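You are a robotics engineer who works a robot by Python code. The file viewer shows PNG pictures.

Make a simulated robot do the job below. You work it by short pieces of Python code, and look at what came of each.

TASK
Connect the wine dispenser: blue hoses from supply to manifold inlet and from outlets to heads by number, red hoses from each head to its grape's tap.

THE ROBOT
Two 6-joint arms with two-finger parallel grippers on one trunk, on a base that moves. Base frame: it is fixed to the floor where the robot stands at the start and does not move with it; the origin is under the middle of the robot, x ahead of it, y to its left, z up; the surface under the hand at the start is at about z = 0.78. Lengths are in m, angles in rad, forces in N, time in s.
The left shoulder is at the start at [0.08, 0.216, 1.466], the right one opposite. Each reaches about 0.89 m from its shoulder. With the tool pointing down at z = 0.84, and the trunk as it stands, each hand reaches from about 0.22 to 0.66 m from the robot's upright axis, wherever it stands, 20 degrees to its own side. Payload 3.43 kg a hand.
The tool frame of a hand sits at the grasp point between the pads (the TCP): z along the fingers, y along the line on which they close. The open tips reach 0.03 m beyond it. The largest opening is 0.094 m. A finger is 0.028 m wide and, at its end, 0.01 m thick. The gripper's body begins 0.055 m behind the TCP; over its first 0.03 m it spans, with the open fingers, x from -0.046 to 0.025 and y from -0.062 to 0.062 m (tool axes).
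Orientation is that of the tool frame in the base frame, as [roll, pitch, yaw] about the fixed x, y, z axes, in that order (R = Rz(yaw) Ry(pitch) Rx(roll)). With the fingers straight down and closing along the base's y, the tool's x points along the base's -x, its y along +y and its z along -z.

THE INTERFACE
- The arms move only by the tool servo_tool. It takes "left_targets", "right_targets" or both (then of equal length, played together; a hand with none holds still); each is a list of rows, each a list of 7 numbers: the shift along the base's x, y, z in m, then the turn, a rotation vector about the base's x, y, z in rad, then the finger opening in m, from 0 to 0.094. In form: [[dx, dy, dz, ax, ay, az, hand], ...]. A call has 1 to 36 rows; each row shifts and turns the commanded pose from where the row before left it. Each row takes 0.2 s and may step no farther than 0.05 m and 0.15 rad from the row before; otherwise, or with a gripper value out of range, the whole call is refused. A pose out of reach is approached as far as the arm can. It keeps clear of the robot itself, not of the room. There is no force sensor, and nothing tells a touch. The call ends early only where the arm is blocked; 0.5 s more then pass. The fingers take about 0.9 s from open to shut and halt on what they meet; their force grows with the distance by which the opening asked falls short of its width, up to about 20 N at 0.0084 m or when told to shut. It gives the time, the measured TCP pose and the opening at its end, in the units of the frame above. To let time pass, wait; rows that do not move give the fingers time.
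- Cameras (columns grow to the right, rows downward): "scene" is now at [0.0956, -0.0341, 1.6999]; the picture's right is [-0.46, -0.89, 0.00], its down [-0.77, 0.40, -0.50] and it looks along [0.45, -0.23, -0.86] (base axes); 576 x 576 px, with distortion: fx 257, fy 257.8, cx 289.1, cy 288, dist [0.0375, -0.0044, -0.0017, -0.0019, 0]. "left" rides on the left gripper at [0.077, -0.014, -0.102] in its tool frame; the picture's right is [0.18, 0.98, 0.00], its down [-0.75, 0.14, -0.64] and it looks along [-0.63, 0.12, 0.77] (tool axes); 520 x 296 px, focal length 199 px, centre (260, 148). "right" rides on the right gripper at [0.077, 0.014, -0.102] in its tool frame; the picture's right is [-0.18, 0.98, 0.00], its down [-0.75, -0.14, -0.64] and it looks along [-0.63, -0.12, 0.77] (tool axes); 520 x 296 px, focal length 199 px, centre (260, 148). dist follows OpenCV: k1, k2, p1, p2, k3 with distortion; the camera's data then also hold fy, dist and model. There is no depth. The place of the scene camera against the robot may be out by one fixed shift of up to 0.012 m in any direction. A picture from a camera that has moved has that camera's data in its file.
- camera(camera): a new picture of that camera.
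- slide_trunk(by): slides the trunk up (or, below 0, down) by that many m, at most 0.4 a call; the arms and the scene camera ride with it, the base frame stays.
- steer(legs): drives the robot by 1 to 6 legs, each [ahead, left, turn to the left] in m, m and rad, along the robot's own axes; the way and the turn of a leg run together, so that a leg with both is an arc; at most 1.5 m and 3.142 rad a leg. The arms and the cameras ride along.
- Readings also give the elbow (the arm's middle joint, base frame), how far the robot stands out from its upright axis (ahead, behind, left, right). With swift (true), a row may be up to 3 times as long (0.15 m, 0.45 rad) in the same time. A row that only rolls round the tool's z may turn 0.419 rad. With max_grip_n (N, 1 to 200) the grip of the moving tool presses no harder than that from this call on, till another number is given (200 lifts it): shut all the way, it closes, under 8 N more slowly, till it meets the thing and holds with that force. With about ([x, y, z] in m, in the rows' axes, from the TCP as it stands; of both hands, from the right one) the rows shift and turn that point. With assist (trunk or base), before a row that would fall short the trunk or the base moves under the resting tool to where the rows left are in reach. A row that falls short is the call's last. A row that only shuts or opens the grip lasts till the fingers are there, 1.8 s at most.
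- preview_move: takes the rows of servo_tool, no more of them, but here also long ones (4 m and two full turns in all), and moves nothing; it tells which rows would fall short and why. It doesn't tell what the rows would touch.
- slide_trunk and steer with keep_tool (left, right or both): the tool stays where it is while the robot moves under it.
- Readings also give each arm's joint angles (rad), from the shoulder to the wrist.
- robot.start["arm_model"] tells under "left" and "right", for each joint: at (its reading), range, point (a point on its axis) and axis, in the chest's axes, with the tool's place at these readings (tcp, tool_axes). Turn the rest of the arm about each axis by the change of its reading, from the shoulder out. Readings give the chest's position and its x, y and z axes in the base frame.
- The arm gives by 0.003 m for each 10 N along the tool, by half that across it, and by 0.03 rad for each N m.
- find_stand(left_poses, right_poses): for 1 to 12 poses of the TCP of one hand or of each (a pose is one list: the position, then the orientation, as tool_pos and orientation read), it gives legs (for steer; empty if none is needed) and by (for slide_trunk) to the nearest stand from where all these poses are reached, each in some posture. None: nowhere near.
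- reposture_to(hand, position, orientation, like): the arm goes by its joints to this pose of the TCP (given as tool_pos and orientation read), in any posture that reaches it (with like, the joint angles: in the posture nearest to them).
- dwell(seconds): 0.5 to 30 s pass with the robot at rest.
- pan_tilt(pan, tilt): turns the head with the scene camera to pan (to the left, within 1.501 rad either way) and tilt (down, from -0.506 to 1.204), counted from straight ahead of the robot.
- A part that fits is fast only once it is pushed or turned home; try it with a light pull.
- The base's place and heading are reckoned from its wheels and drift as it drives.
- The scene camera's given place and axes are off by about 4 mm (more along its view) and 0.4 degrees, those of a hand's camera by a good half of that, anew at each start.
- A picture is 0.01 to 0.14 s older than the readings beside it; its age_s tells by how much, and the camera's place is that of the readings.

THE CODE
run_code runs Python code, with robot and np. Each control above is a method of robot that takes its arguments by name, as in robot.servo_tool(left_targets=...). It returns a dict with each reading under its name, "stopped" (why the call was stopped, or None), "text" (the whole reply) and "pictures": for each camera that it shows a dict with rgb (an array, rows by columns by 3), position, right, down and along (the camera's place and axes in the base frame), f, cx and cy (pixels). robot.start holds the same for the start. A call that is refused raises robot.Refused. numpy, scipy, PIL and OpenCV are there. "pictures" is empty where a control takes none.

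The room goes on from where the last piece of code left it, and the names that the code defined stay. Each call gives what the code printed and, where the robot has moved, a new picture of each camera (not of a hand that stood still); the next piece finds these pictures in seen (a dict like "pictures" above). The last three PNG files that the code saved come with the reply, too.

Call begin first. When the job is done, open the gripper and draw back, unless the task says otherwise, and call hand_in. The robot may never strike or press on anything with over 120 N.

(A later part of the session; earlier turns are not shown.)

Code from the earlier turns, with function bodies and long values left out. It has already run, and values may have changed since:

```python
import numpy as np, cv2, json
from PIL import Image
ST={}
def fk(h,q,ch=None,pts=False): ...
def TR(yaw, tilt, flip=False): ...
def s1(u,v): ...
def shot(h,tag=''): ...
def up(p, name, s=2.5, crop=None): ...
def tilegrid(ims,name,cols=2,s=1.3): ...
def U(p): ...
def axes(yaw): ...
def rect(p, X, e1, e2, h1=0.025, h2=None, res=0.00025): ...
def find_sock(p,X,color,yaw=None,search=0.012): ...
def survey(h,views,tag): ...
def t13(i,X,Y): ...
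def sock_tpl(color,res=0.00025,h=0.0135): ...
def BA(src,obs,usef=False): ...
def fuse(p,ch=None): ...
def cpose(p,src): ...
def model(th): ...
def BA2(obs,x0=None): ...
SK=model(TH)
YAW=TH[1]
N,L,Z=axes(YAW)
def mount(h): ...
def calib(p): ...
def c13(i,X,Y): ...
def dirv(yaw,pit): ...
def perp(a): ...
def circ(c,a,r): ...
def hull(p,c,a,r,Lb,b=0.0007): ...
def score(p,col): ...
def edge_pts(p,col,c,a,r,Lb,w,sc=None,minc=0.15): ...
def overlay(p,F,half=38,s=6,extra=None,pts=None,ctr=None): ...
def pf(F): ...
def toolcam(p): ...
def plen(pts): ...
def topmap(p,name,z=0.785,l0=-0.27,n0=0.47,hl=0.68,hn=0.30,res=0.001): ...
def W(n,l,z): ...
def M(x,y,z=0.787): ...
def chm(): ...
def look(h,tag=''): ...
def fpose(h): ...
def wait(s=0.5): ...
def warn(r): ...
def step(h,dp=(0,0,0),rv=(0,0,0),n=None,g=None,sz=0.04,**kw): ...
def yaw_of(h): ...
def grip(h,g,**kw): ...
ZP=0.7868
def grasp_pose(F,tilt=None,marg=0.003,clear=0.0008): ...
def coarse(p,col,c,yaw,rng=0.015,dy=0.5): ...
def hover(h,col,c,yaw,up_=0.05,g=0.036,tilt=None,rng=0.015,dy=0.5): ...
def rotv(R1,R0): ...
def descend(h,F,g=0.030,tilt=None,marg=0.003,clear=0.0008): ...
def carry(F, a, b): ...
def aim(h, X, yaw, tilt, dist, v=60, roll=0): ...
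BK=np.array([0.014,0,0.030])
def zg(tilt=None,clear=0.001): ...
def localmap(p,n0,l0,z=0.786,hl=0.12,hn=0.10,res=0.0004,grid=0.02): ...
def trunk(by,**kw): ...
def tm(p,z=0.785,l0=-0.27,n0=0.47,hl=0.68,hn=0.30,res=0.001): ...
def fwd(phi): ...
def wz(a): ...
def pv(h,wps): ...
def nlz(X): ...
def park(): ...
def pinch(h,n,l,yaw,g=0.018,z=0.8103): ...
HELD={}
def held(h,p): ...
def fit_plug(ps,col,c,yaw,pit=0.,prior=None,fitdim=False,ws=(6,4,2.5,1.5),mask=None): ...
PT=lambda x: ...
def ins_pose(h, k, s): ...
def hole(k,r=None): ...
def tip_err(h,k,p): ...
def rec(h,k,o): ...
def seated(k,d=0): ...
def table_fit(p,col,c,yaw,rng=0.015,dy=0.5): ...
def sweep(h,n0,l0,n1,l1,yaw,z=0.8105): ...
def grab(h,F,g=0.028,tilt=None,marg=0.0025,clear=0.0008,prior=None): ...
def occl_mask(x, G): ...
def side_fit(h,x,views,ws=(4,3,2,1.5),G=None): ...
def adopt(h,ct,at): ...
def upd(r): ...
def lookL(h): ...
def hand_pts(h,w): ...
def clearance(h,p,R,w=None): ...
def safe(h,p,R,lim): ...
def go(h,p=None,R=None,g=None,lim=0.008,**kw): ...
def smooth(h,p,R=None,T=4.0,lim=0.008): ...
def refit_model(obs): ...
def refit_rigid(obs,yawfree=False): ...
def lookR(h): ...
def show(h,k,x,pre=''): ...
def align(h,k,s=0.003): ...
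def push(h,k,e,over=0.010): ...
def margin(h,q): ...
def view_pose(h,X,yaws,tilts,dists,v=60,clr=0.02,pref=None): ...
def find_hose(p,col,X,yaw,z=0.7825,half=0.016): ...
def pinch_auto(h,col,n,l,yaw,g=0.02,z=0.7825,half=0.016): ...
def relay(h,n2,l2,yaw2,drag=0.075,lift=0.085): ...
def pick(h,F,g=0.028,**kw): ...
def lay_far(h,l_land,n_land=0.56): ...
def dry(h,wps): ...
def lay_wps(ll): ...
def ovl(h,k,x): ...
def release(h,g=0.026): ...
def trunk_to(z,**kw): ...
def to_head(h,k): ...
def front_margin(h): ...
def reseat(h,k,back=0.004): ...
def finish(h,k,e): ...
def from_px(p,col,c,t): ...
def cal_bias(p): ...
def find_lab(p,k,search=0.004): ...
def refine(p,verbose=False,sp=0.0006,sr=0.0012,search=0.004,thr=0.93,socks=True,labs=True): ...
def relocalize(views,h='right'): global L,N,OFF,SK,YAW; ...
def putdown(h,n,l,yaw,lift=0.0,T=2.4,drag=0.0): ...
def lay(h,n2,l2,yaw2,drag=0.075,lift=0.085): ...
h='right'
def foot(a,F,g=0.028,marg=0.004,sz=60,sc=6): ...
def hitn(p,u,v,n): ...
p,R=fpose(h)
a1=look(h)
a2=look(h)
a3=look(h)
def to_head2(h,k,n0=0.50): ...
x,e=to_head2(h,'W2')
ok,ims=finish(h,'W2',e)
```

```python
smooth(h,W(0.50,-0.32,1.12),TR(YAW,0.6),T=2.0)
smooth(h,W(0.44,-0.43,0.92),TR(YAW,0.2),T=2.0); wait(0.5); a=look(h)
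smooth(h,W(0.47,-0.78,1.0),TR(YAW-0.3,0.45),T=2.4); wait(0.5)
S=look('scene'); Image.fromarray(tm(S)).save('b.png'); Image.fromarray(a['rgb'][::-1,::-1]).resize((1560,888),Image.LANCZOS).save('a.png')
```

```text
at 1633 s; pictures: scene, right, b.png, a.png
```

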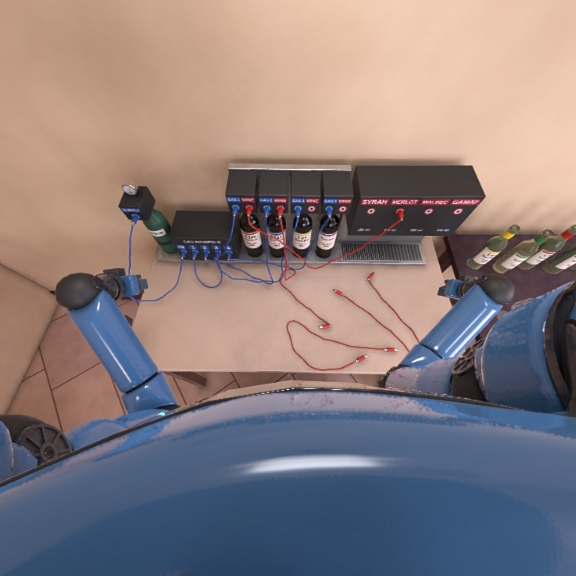

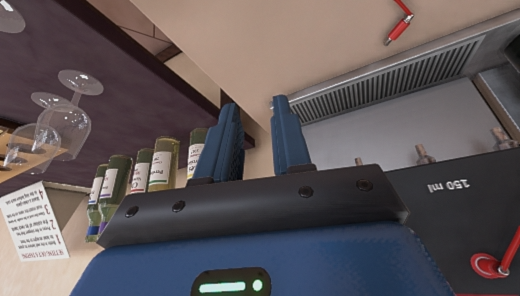

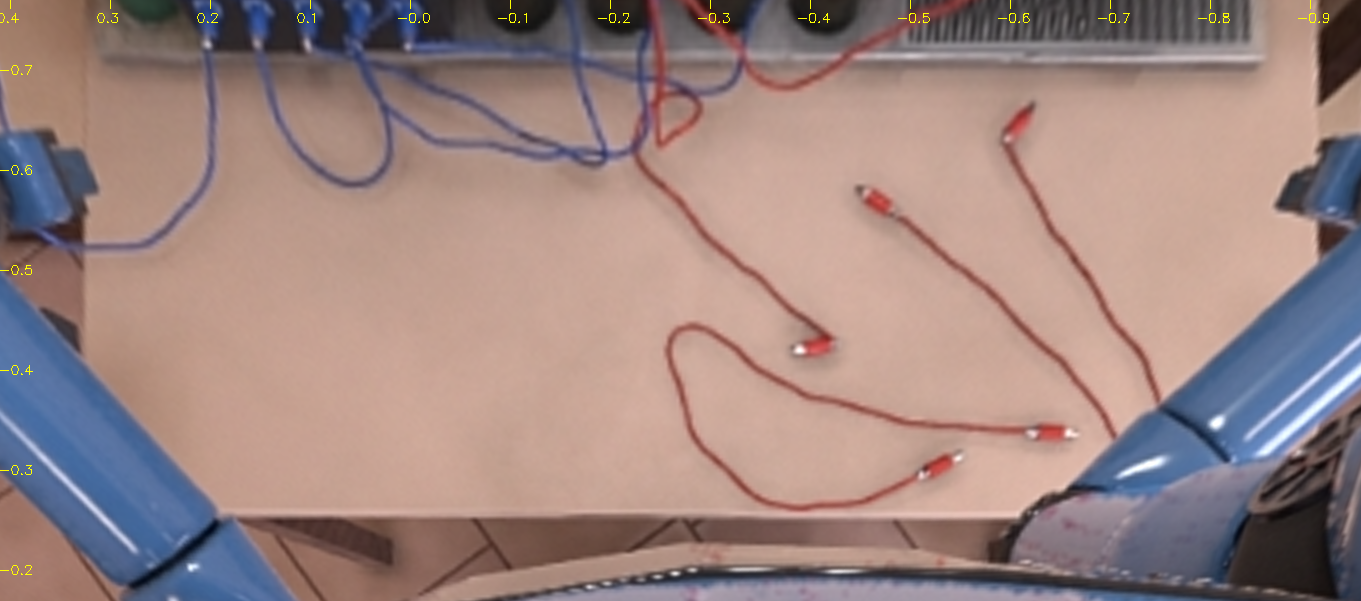

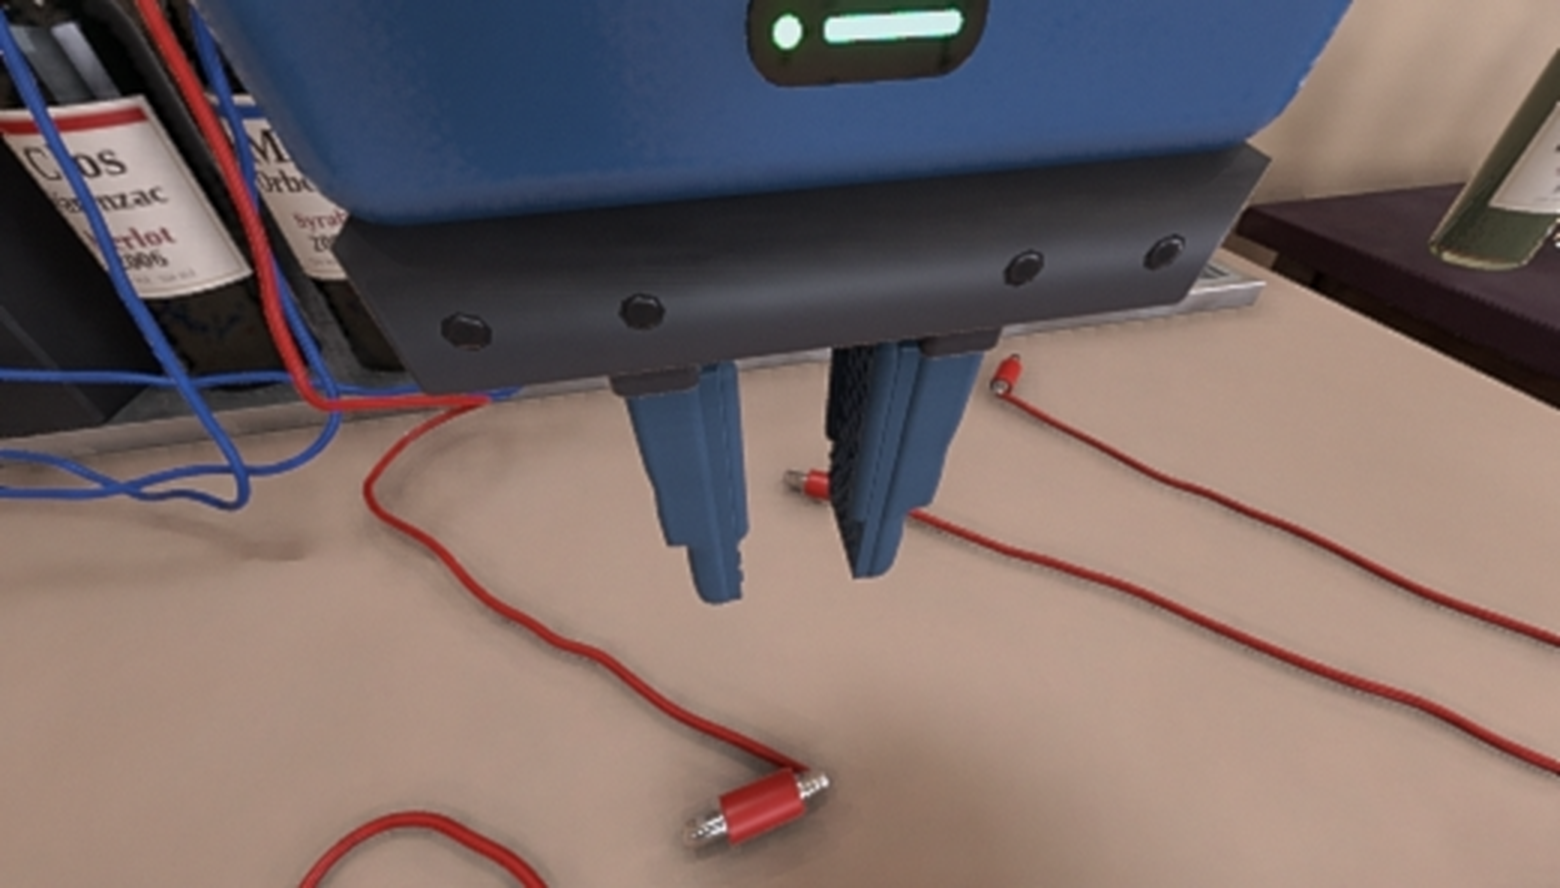

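```python
trunk_to(1.46,keep_tool='both')
c=W(0.572,-0.465,ZP); p,R=grasp_pose(dict(c=c,yaw=YAW+0.9,L=0.0278))
dry(h,[(W(0.49,-0.55,0.90),TR(YAW+0.7,0.3)),(p+Z*0.05,R),(p,R)])
smooth(h,W(0.49,-0.55,0.90),TR(YAW+0.7,0.3),T=2.4)
F,a=hover(h,'r',c,YAW+0.9,g=0.034); Image.fromarray(foot(a,F)).save('b.png')
assert F['med']<0.33 and F['n']>55
ims=pick(h,F,g=0.028,marg=0.004)
Image.fromarray(np.hstack(ims)).save('a.png'); print(HELD[h]['ct'],HELD[h]['at'],front_margin(h))
```

```text
chest z 1.463 [-0.794, 0.046]
c [ 0.4856 -0.5612  0.7868] yaw 0.833 pit -0.002 r 0.0073 L 0.0278 n 78 med 0.23
c [ 0.4861 -0.561   0.7868] yaw 0.839 pit -0.002 r 0.0073 L 0.0278 n 74 med 0.26
c [ 0.4866 -0.561   0.7868] yaw 0.835 pit -0.003 r 0.0073 L 0.0278 n 74 med 0.21
err [-0.0005 -0.0001  0.0037]
err [-0.0001 -0.0001  0.0004]
c [ 0.486  -0.5606  0.7868] yaw 0.838 pit -0.004 r 0.0073 L 0.0278 n 76 med 0.23
w 0.0136 ct [-0.0039  0.0004  0.0292] at [-0.955  -0.0028  0.2965]
w 0.0136
[-0.0031 -0.0004  0.0277] [-0.955   0.      0.2965] 0.002813188704143544
at 1649 s; pictures: scene, right, b.png, a.png
```

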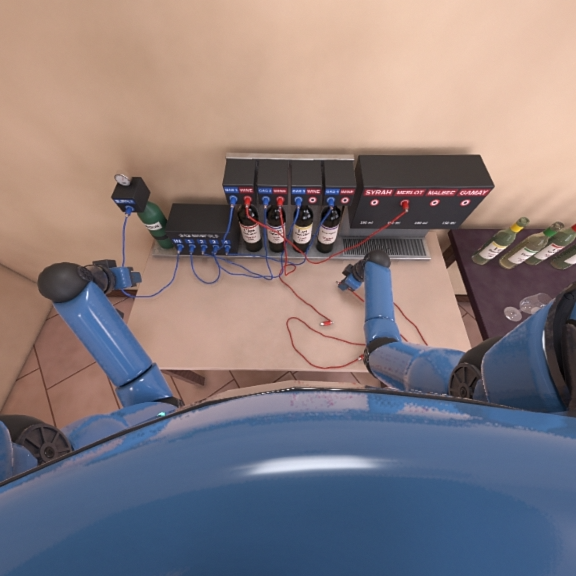

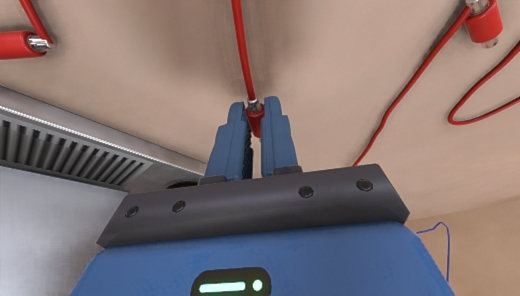

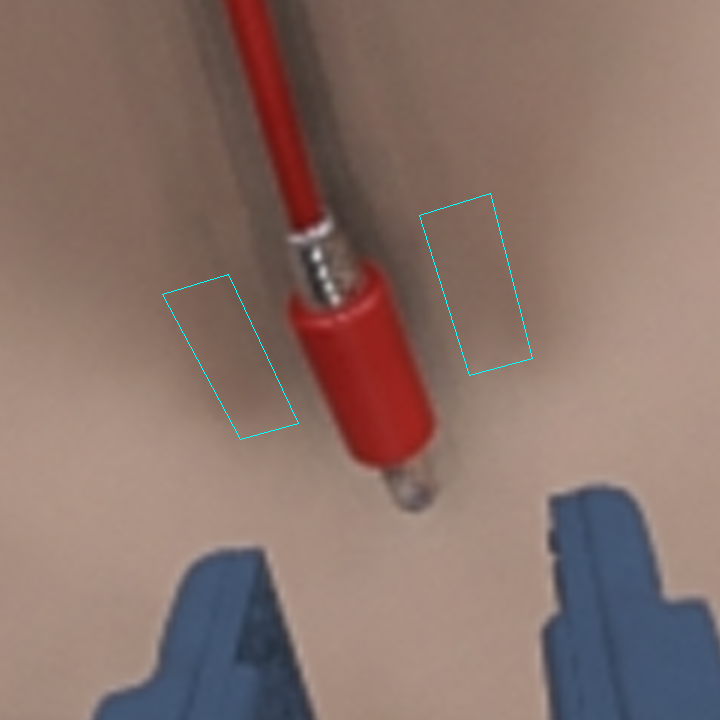

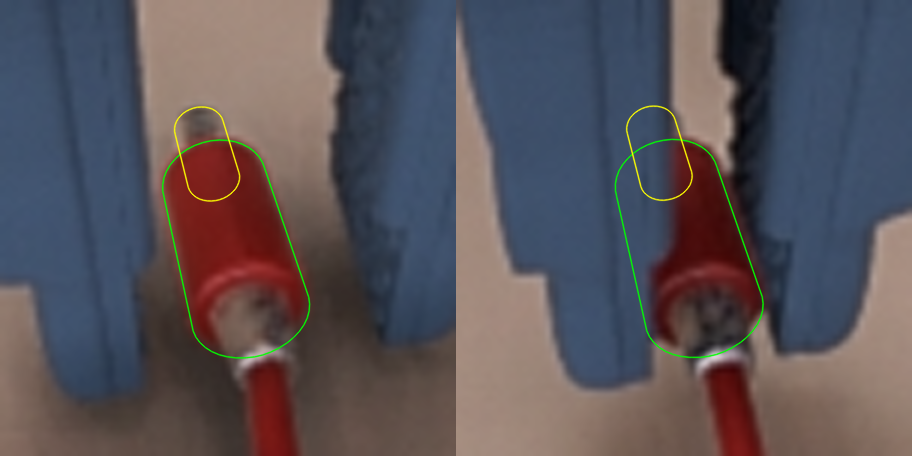

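```python
smooth(h,W(0.50,-0.45,0.91),TR(YAW+0.7,0.35),T=2.0,lim=0)
x,e=to_head2(h,'W3')
Image.fromarray(ovl(h,'W3',x)).save('a.png')
```

```text
chest z 1.5023 [-0.834, 0.006]
 tip [-24.   -1.3   0.6] ang [-0.004 -0.003] nob 4 w 0.0136
 tip [-11.7   1.2  -0.6] ang [ 0.005 -0.002] nob 4 w 0.0136
 tip [-2.7  0.7 -0.2] ang [ 0.005 -0.002] nob 5 w 0.0136
at 1667 s; pictures: scene, right, left, a.png
```

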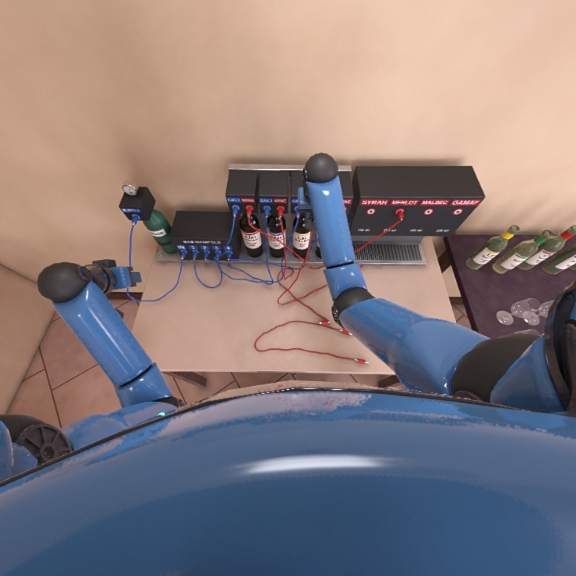

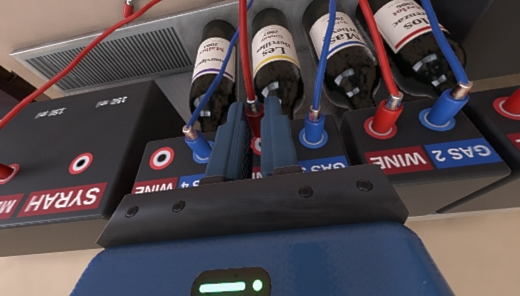

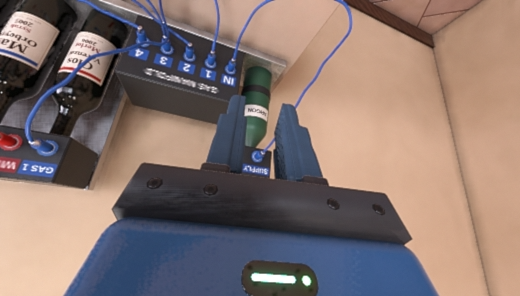

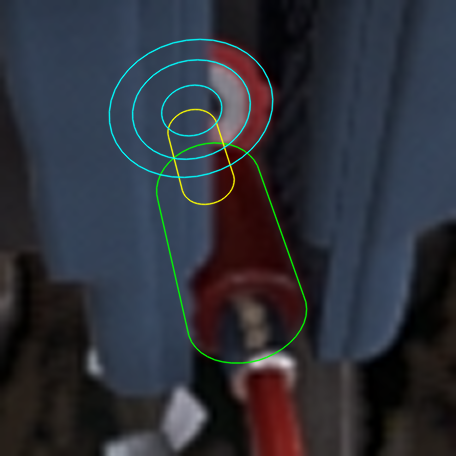

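```python
ok,ims=finish(h,'W3',e); Image.fromarray(np.hstack(ims)).save('a.png'); print(ok, nlz(fpose('left')[0]))
```

```text
cmd 3.0 lean 0.0 tip [ 3.6  0.1 -0.1] ang [ 0.005 -0.001] nob 6 w 0.0136
cmd 7.5 lean -2.0 tip [ 6.3 -0.2 -0.5] ang [ 0.005 -0.005] nob 7 w 0.0136
cmd 16.0 lean -3.4 tip [11.5 -0.1 -0.5] ang [ 0.004 -0.012] nob 7 w 0.0136
cmd 25.0 lean -6.4 tip [16.5 -0.1 -0.6] ang [ 0.004 -0.019] nob 7 w 0.0136
cmd 12.5 lean 0.2 tip [16.5 -0.2 -0.4] ang [0.004 0.   ] nob 7 w 0.0136
cmd 22.5 lean -4.2 tip [16.5 -0.2 -0.5] ang [ 0.005 -0.014] nob 7 w 0.0136
cmd 17.0 lean -2.4 tip [16.5 -0.2 -0.5] ang [ 0.005 -0.007] nob 7 w 0.0136
OK front margin 2.8
True [0.4306 0.1586 1.1312]
at 1681 s; pictures: scene, right, a.png
```

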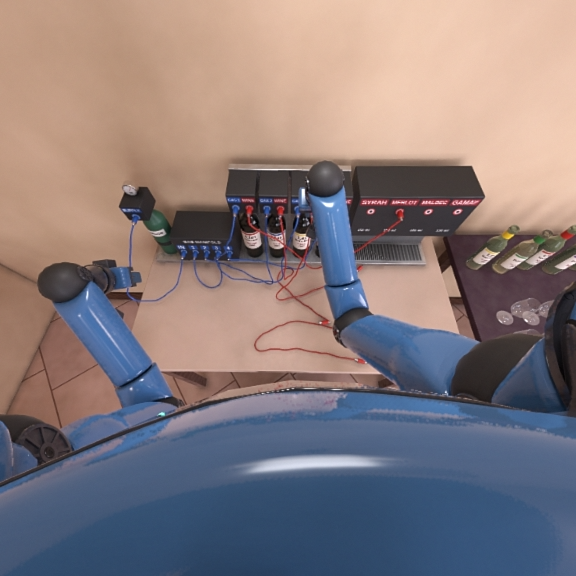

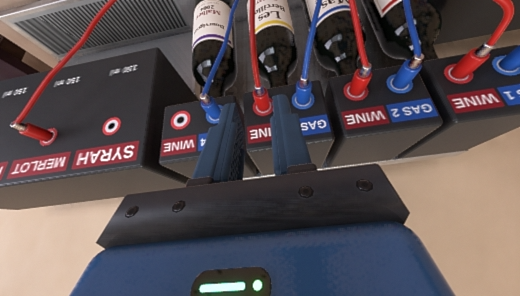

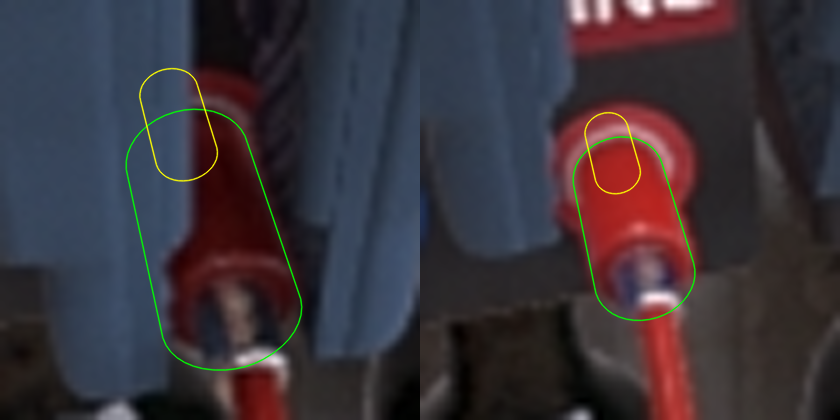

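```python
smooth(h,W(0.50,-0.40,1.12),TR(YAW,0.6),T=2.0)
smooth(h,W(0.44,-0.47,0.93),TR(YAW,0.2),T=2.0); wait(0.5); a=look(h)
smooth(h,W(0.47,-0.80,1.0),TR(YAW-0.3,0.45),T=2.4)
smooth('left',W(0.43,0.16,0.97),TR(YAW+0.2,0.55),T=1.6); wait(0.5)
S=look('scene'); Image.fromarray(tm(S)).save('b.png'); Image.fromarray(a['rgb'][::-1,::-1]).resize((1560,888),Image.LANCZOS).save('a.png')
```

```text
at 1694 s; pictures: scene, right, left, b.png, a.png
```

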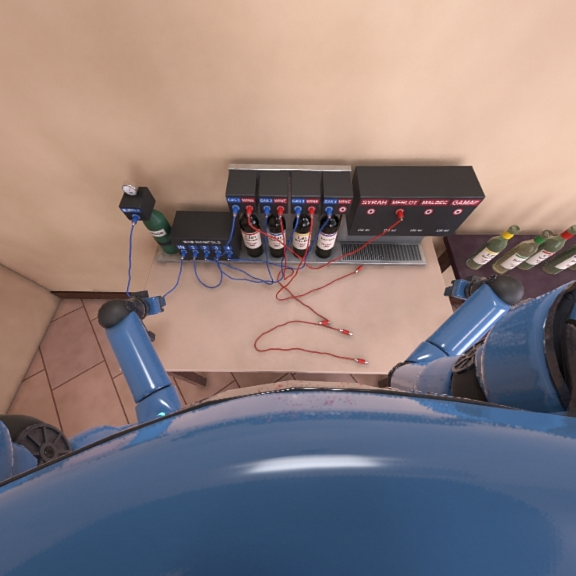

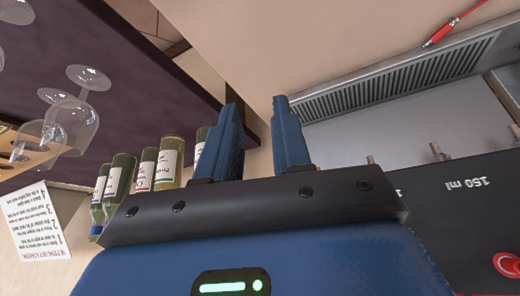

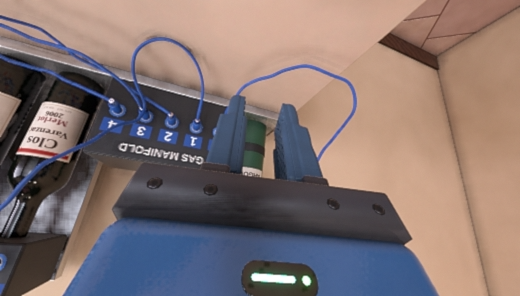

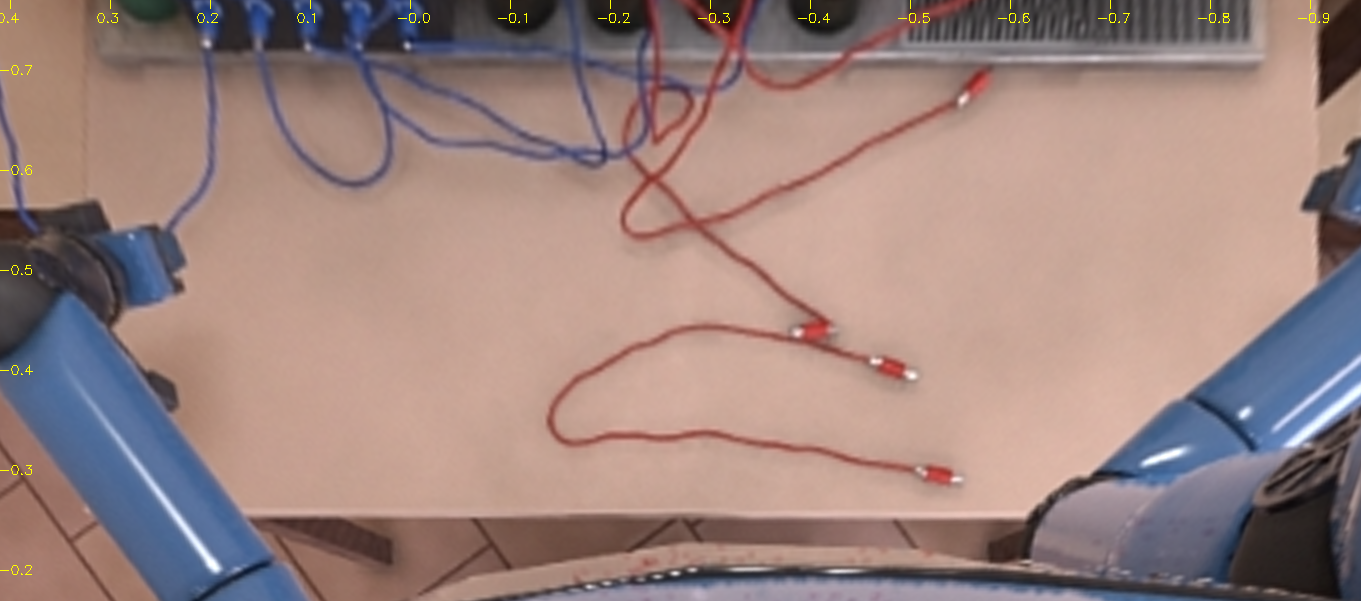

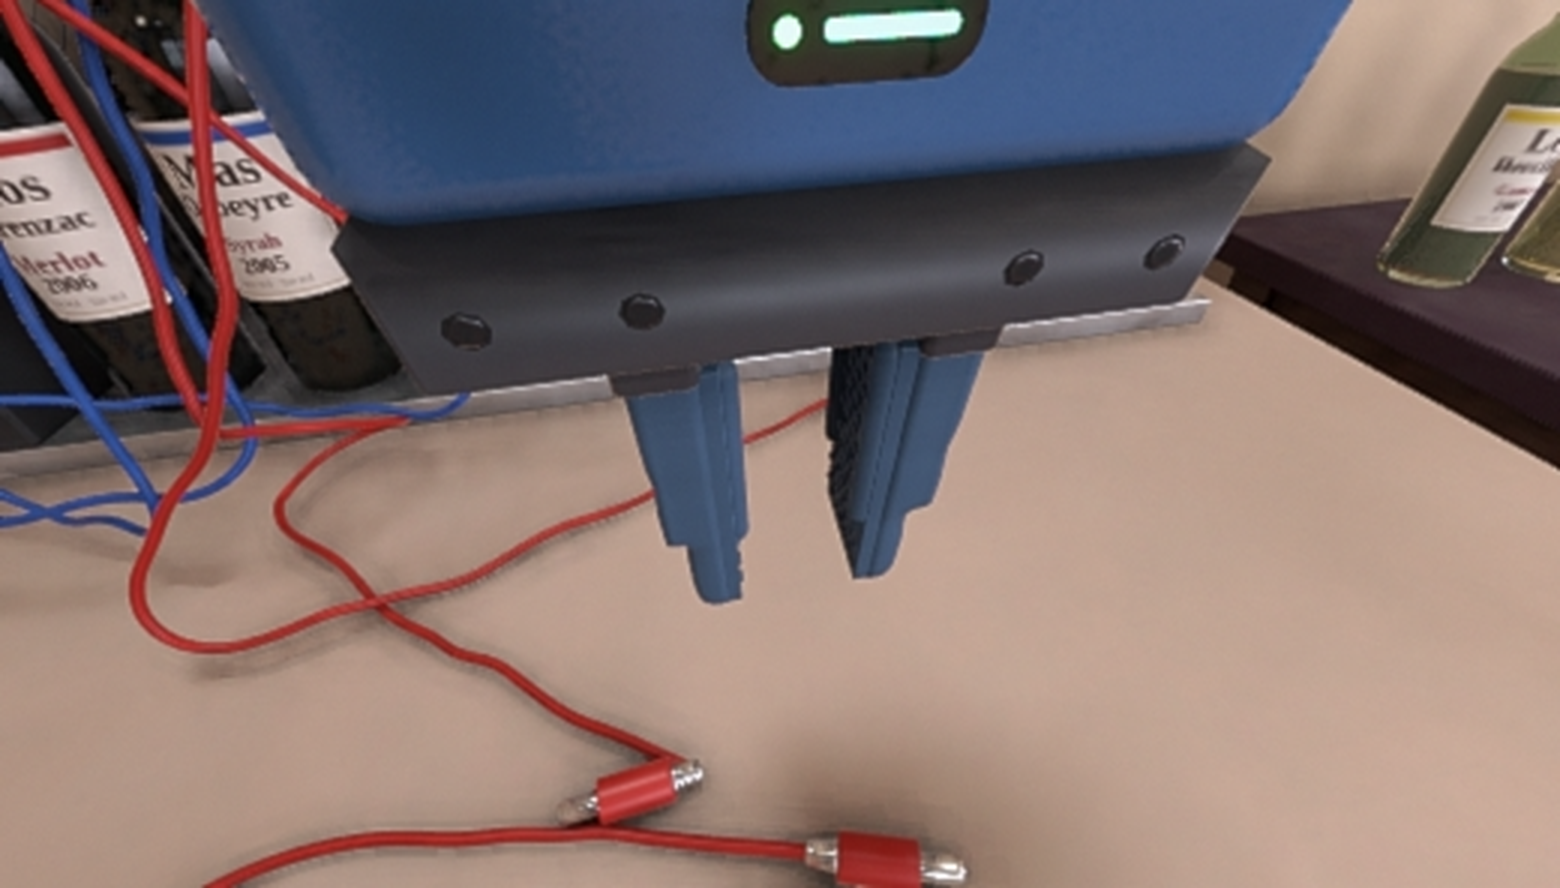

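```python
trunk_to(1.45,keep_tool='both')
R=TR(YAW+0.3,0.55)
def tipat(n,l,z,R): return W(n,l,z)-R@BK
dry(h,[(tipat(0.50,-0.50,0.87,R),R),(tipat(0.625,-0.415,0.81,R),R),(tipat(0.625,-0.415,0.781,R),R),(tipat(0.50,-0.47,0.781,R),R)])
smooth(h,tipat(0.50,-0.50,0.87,R),R,T=2.4); grip(h,0.0)
smooth(h,tipat(0.57,-0.44,0.815,R),R,T=1.6); wait(0.5); a=look(h)
print(find_hose(a,'r',W(0.607,-0.42,0),YAW-1.1,0.7825,0.03))
Image.fromarray(a['rgb'][::-1,::-1]).resize((1560,888),Image.LANCZOS).save('a.png')
```

```text
chest z 1.4488 [-0.781, 0.059]
hose [ 0.6029 -0.4221  0.7825] yaw -1.16 score 0.81 dev 0.0004
(array([ 0.5266, -0.5141,  0.7825]), np.float64(-1.1557618992649525), np.float64(0.8120870590209961))
at 1703 s; pictures: scene, right, a.png
```

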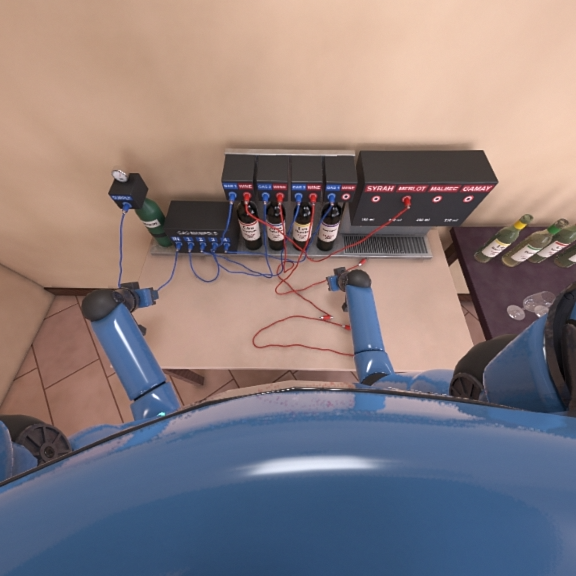

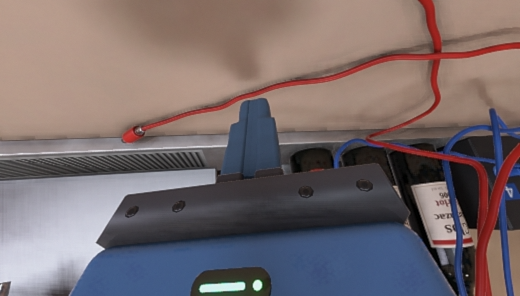

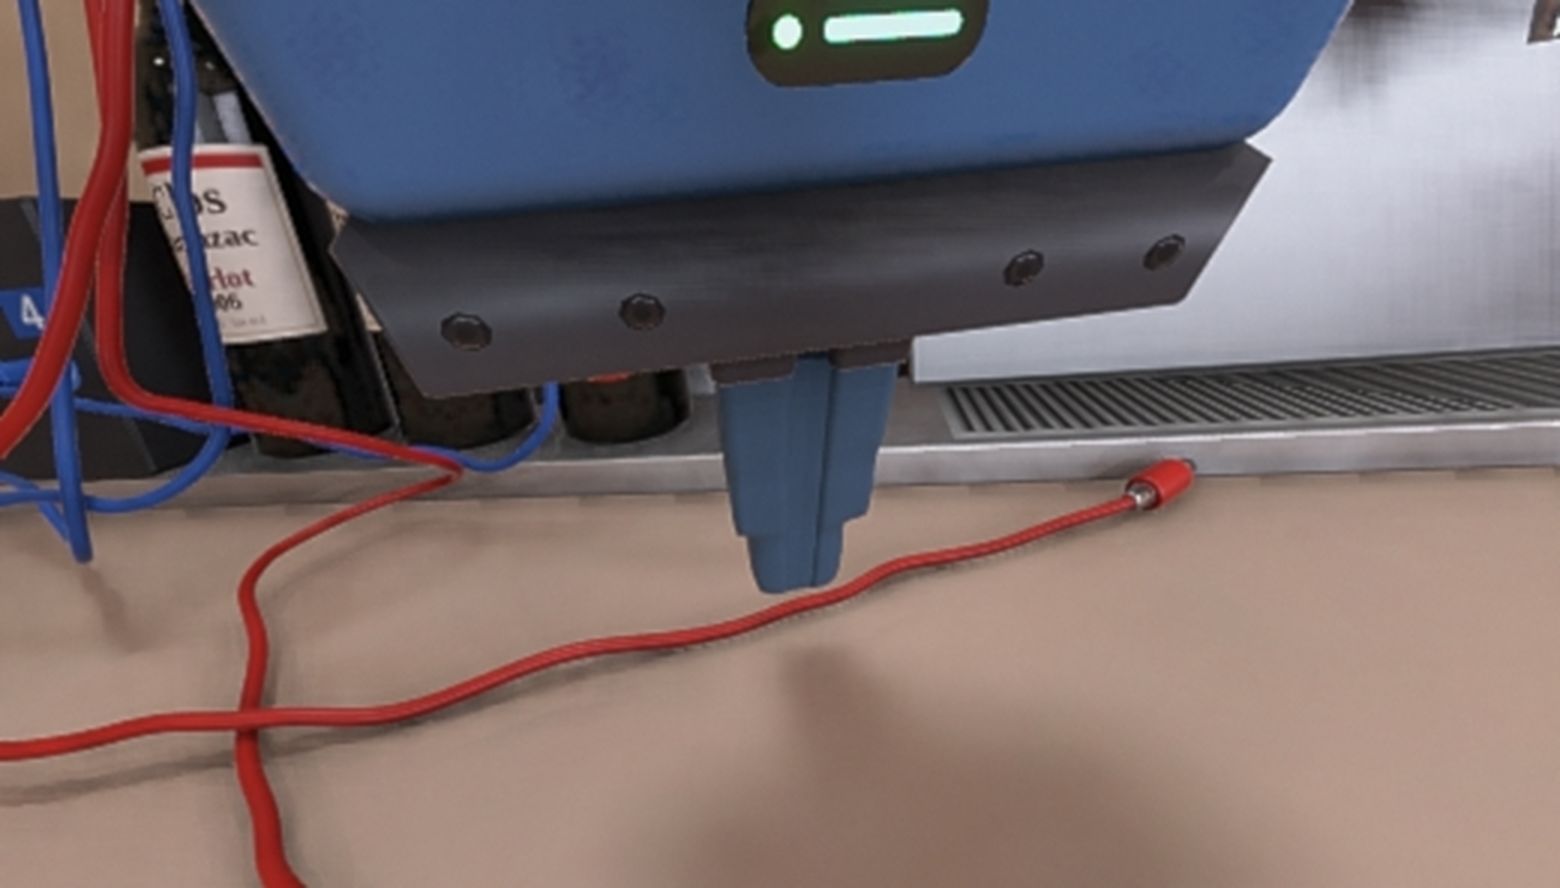

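```python
smooth(h,tipat(0.634,-0.44,0.803,R),R,T=1.6); wait(0.5); a=look(h)
step(h,tipat(0.634,-0.44,0.7812,R)-a['ftp'],rotv(R,a['ftR']),n=4); wait(0.5); a=look(h); print(nlz(a['ftp']+a['ftR']@BK))
step(h,W(-0.13,-0.055,0),sz=0.008); wait(0.5); a2=look(h); print(nlz(a2['ftp']+a2['ftR']@BK))
step(h,W(0.02,0,0.015),n=2); step(h,Z*0.05,n=2); smooth(h,W(0.47,-0.55,0.93),TR(YAW,0.25),T=1.6); wait(0.5); a3=look(h)
S=look('scene'); Image.fromarray(tm(S)).save('b.png'); Image.fromarray(np.vstack([cv2.resize(q['rgb'][::-1,::-1].copy(),(1040,592)) for q in (a2,a3)])).save('a.png')
```

```text
[ 0.6338 -0.4409  0.7813]
[ 0.5046 -0.4938  0.7827]
at 1717 s; pictures: scene, right, b.png, a.png
```

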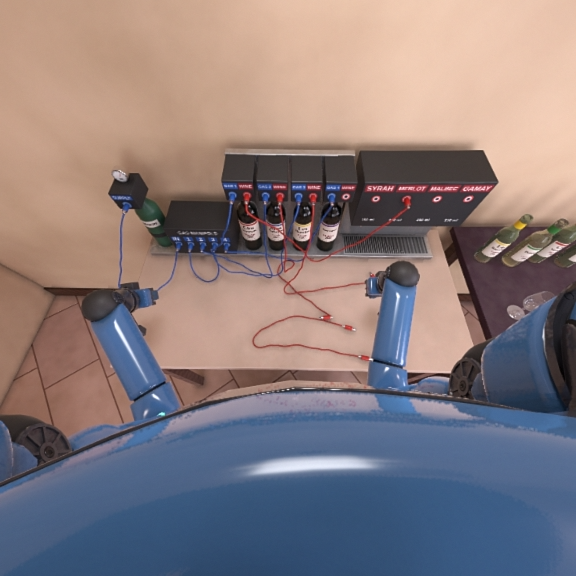

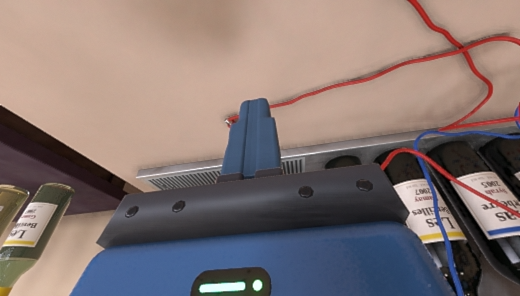

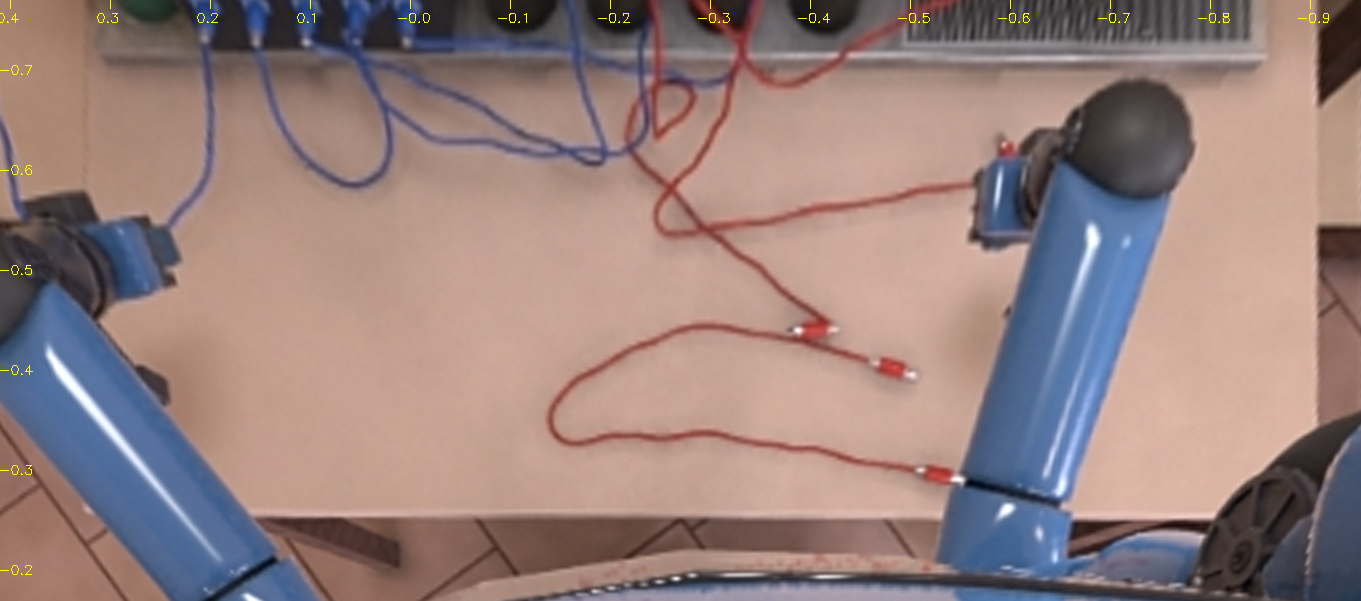

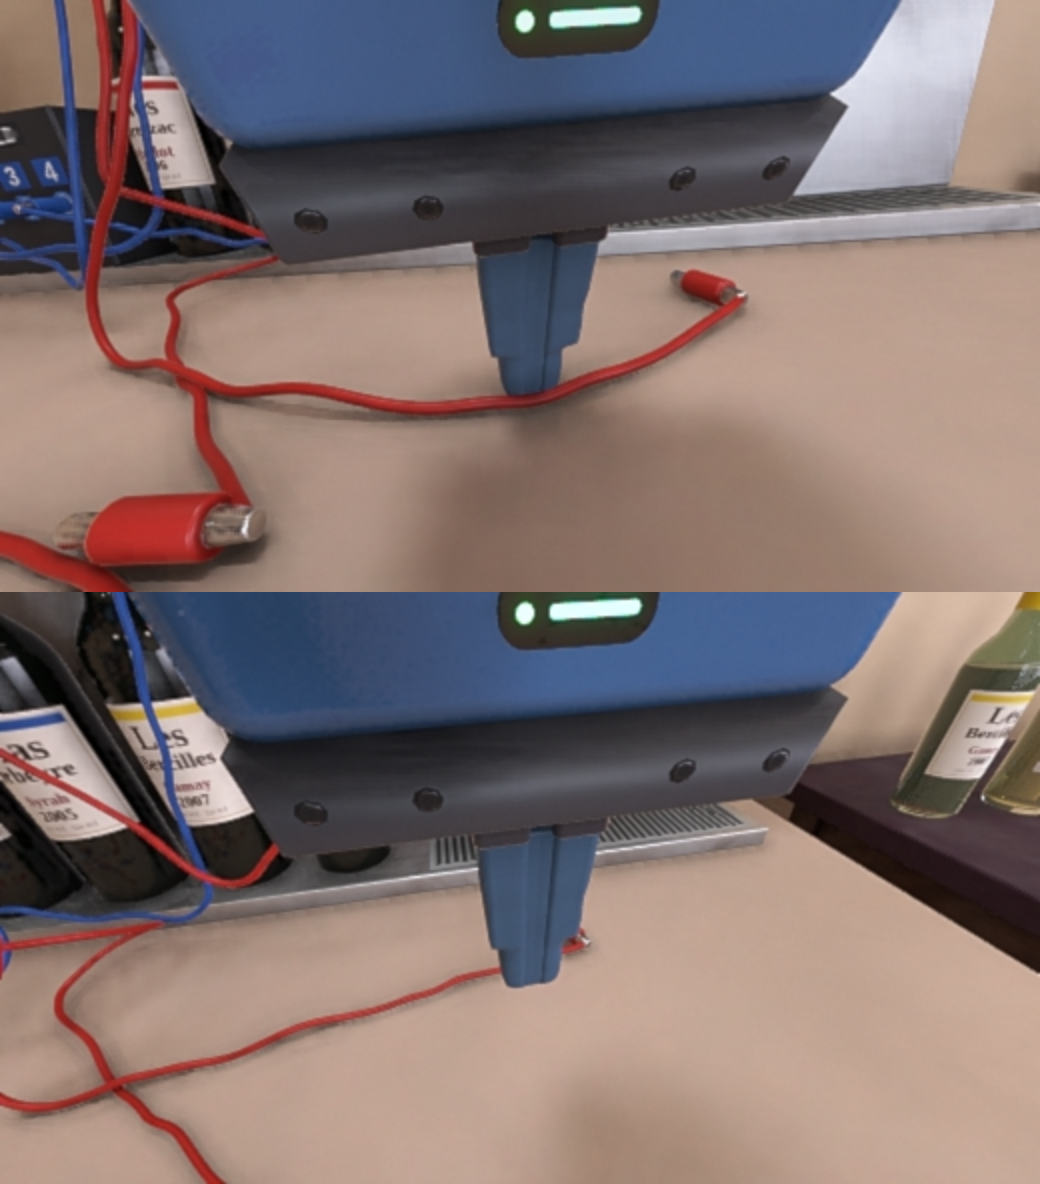

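```python
grip(h,0.034)
F,a=hover(h,'r',W(0.61,-0.60,ZP),YAW+0.3,g=0.034); Image.fromarray(foot(a,F,marg=0.003)).save('b.png'); print(nlz(F['c']),F['yaw']-YAW)
```

```text
c [ 0.507  -0.6996  0.7868] yaw 0.323 pit -0.002 r 0.0073 L 0.0278 n 72 med 0.29
[ 0.6135 -0.6083  0.7868] 0.48563777157721183
at 1721 s; pictures: scene, right, b.png
```

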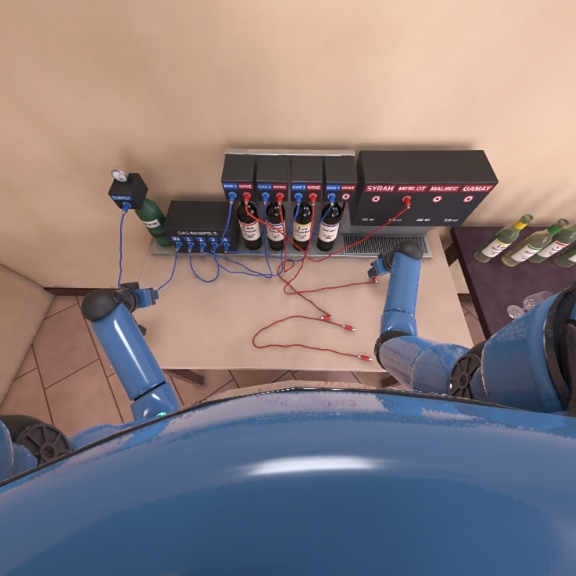

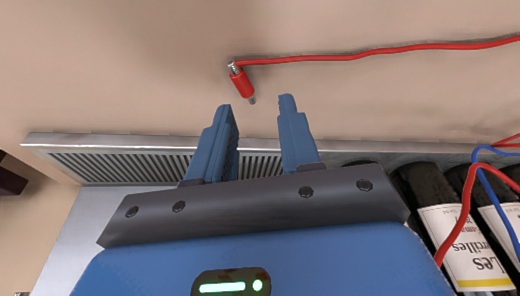

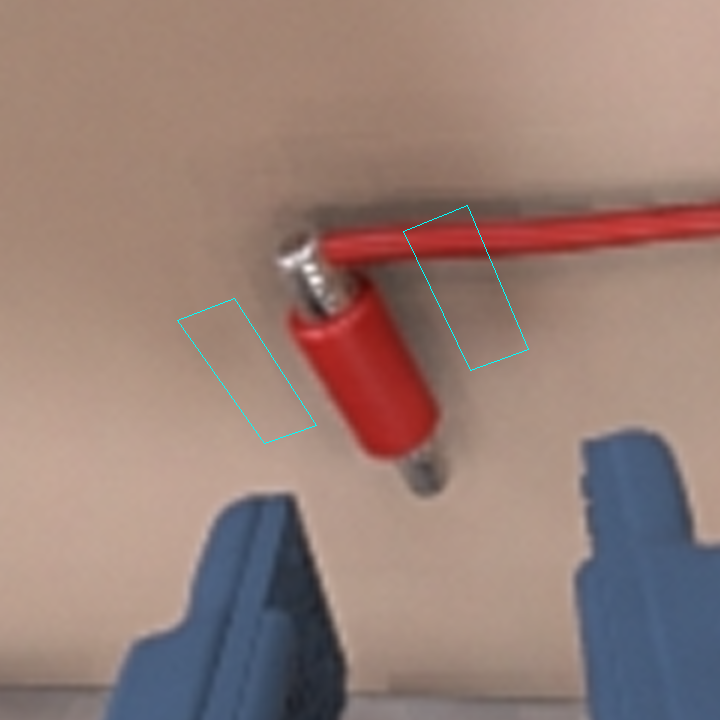

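```python
F,a=hover(h,'r',F['c'],F['yaw'],g=0.034,rng=0.005,dy=0.2,up_=0.045); Image.fromarray(foot(a,F,g=0.026,marg=-0.009)).save('b.png')
ims=grab(h,F,g=0.026,marg=-0.009); print(len(ims),ST['right_gripper_width'])
if len(ims)==2 and ST['right_gripper_width']>0.012:
    a=putdown(h,0.575,-0.65,YAW-0.8)
    Image.fromarray(a['rgb']).resize((1040,592)).save('a.png')
```

```text
c [ 0.5075 -0.6991  0.7868] yaw 0.328 pit -0.001 r 0.0073 L 0.0278 n 72 med 0.27
c [ 0.5081 -0.6994  0.7868] yaw 0.324 pit -0.002 r 0.0073 L 0.0278 n 81 med 0.30
err [-0.     -0.0007  0.0028]
err [ 0.0007  0.0002 -0.0006]
c [ 0.5073 -0.6993  0.7868] yaw 0.327 pit -0.003 r 0.0073 L 0.0278 n 84 med 0.31
w 0.0135 ct [0.0095 0.0005 0.024 ] at [-0.9565 -0.0057  0.2917]
w 0.0135
2 0.0135
at 1740 s; pictures: scene, right, b.png, a.png
```

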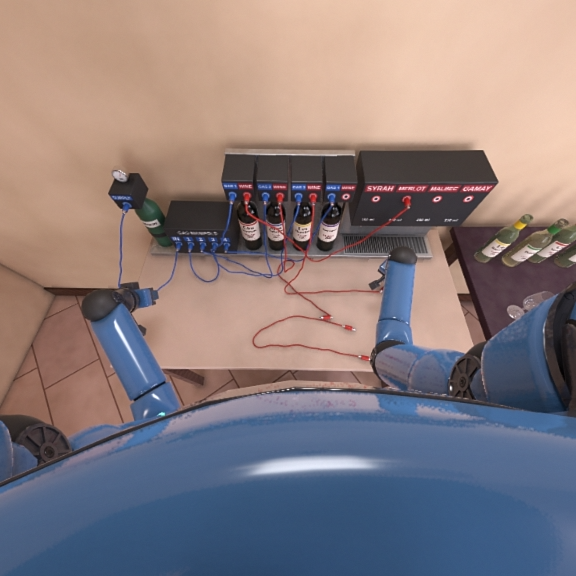

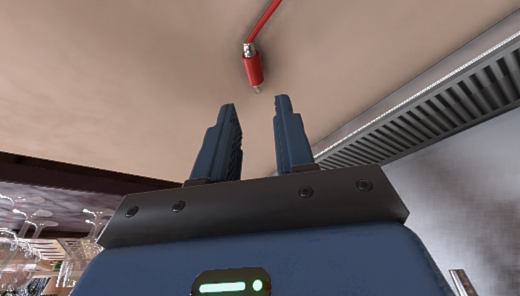

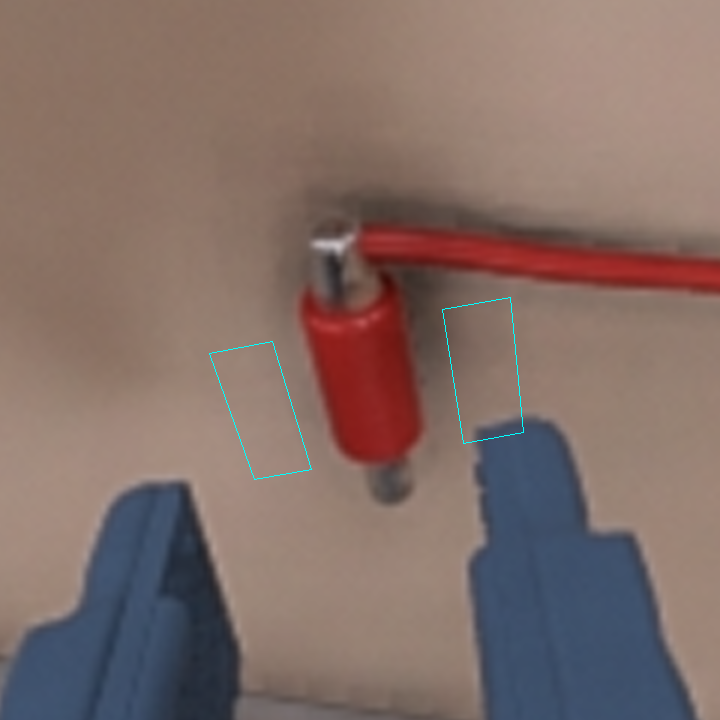

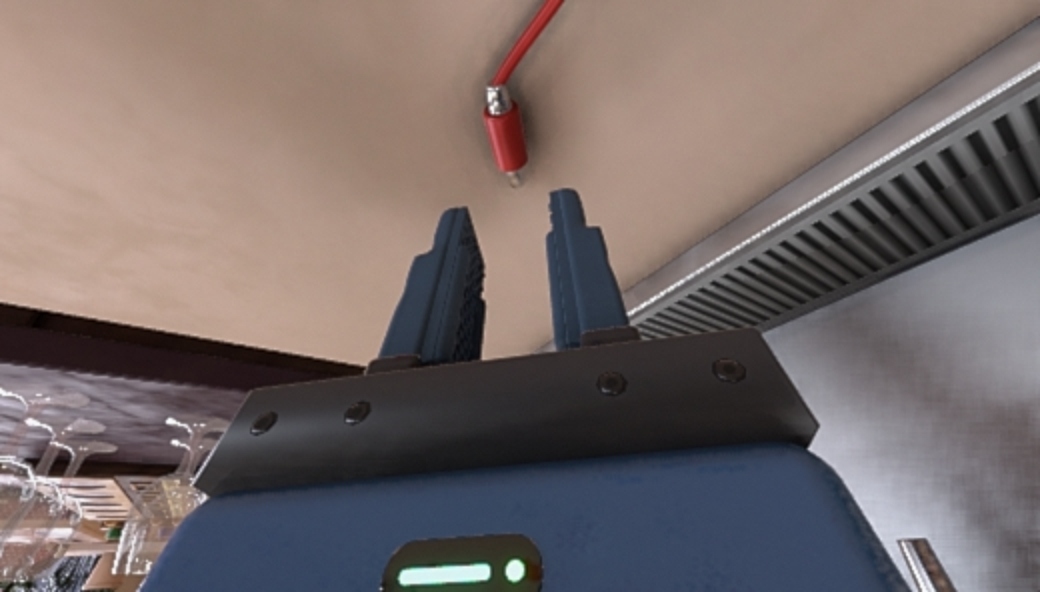

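```python
F=from_px(a,'r',(253,68),(258,91))
ims=pick(h,F,g=0.028,marg=0.004)
Image.fromarray(np.hstack(ims)).save('b.png'); print(HELD[h]['ct'],HELD[h]['at'],front_margin(h))
smooth(h,W(0.52,-0.70,0.92),TR(YAW-0.4,0.35),T=2.0,lim=0)
x,e=to_head2(h,'GA',n0=0.52)
Image.fromarray(ovl(h,'GA',x)).save('a.png')
```

```text
c [ 0.4533 -0.723   0.7868] yaw -0.978 pit -0.001 r 0.0073 L 0.0278 n 82 med 0.07
c [ 0.4536 -0.7237  0.7868] yaw -0.971 pit -0.001 r 0.0073 L 0.0278 n 73 med 0.08
c [ 0.4532 -0.7226  0.7868] yaw -0.970 pit -0.002 r 0.0073 L 0.0278 n 75 med 0.14
err [0.     0.0004 0.0033]
err [-0.0014 -0.0008 -0.0012]
c [ 0.453  -0.7221  0.7868] yaw -0.963 pit -0.003 r 0.0073 L 0.0278 n 76 med 0.26
w 0.014 ct [-0.004   0.0016  0.0277] at [-0.9533  0.0047  0.3021]
w 0.014
[-0.0032 -0.0004  0.0262] [-0.9533  0.      0.3021] 0.002473756785112984
chest z 1.5019 [-0.836, 0.004]
 tip [-23.4  -0.3  -0.1] ang [ 0.007 -0.001] nob 1 w 0.014
 tip [-12.5  -0.6   0.5] ang [-0.003 -0.002] nob 1 w 0.014
 tip [-1.4 -0.   0.3] ang [-0.002 -0.002] nob 1 w 0.014
at 1766 s; pictures: scene, right, left, b.png, a.png
```

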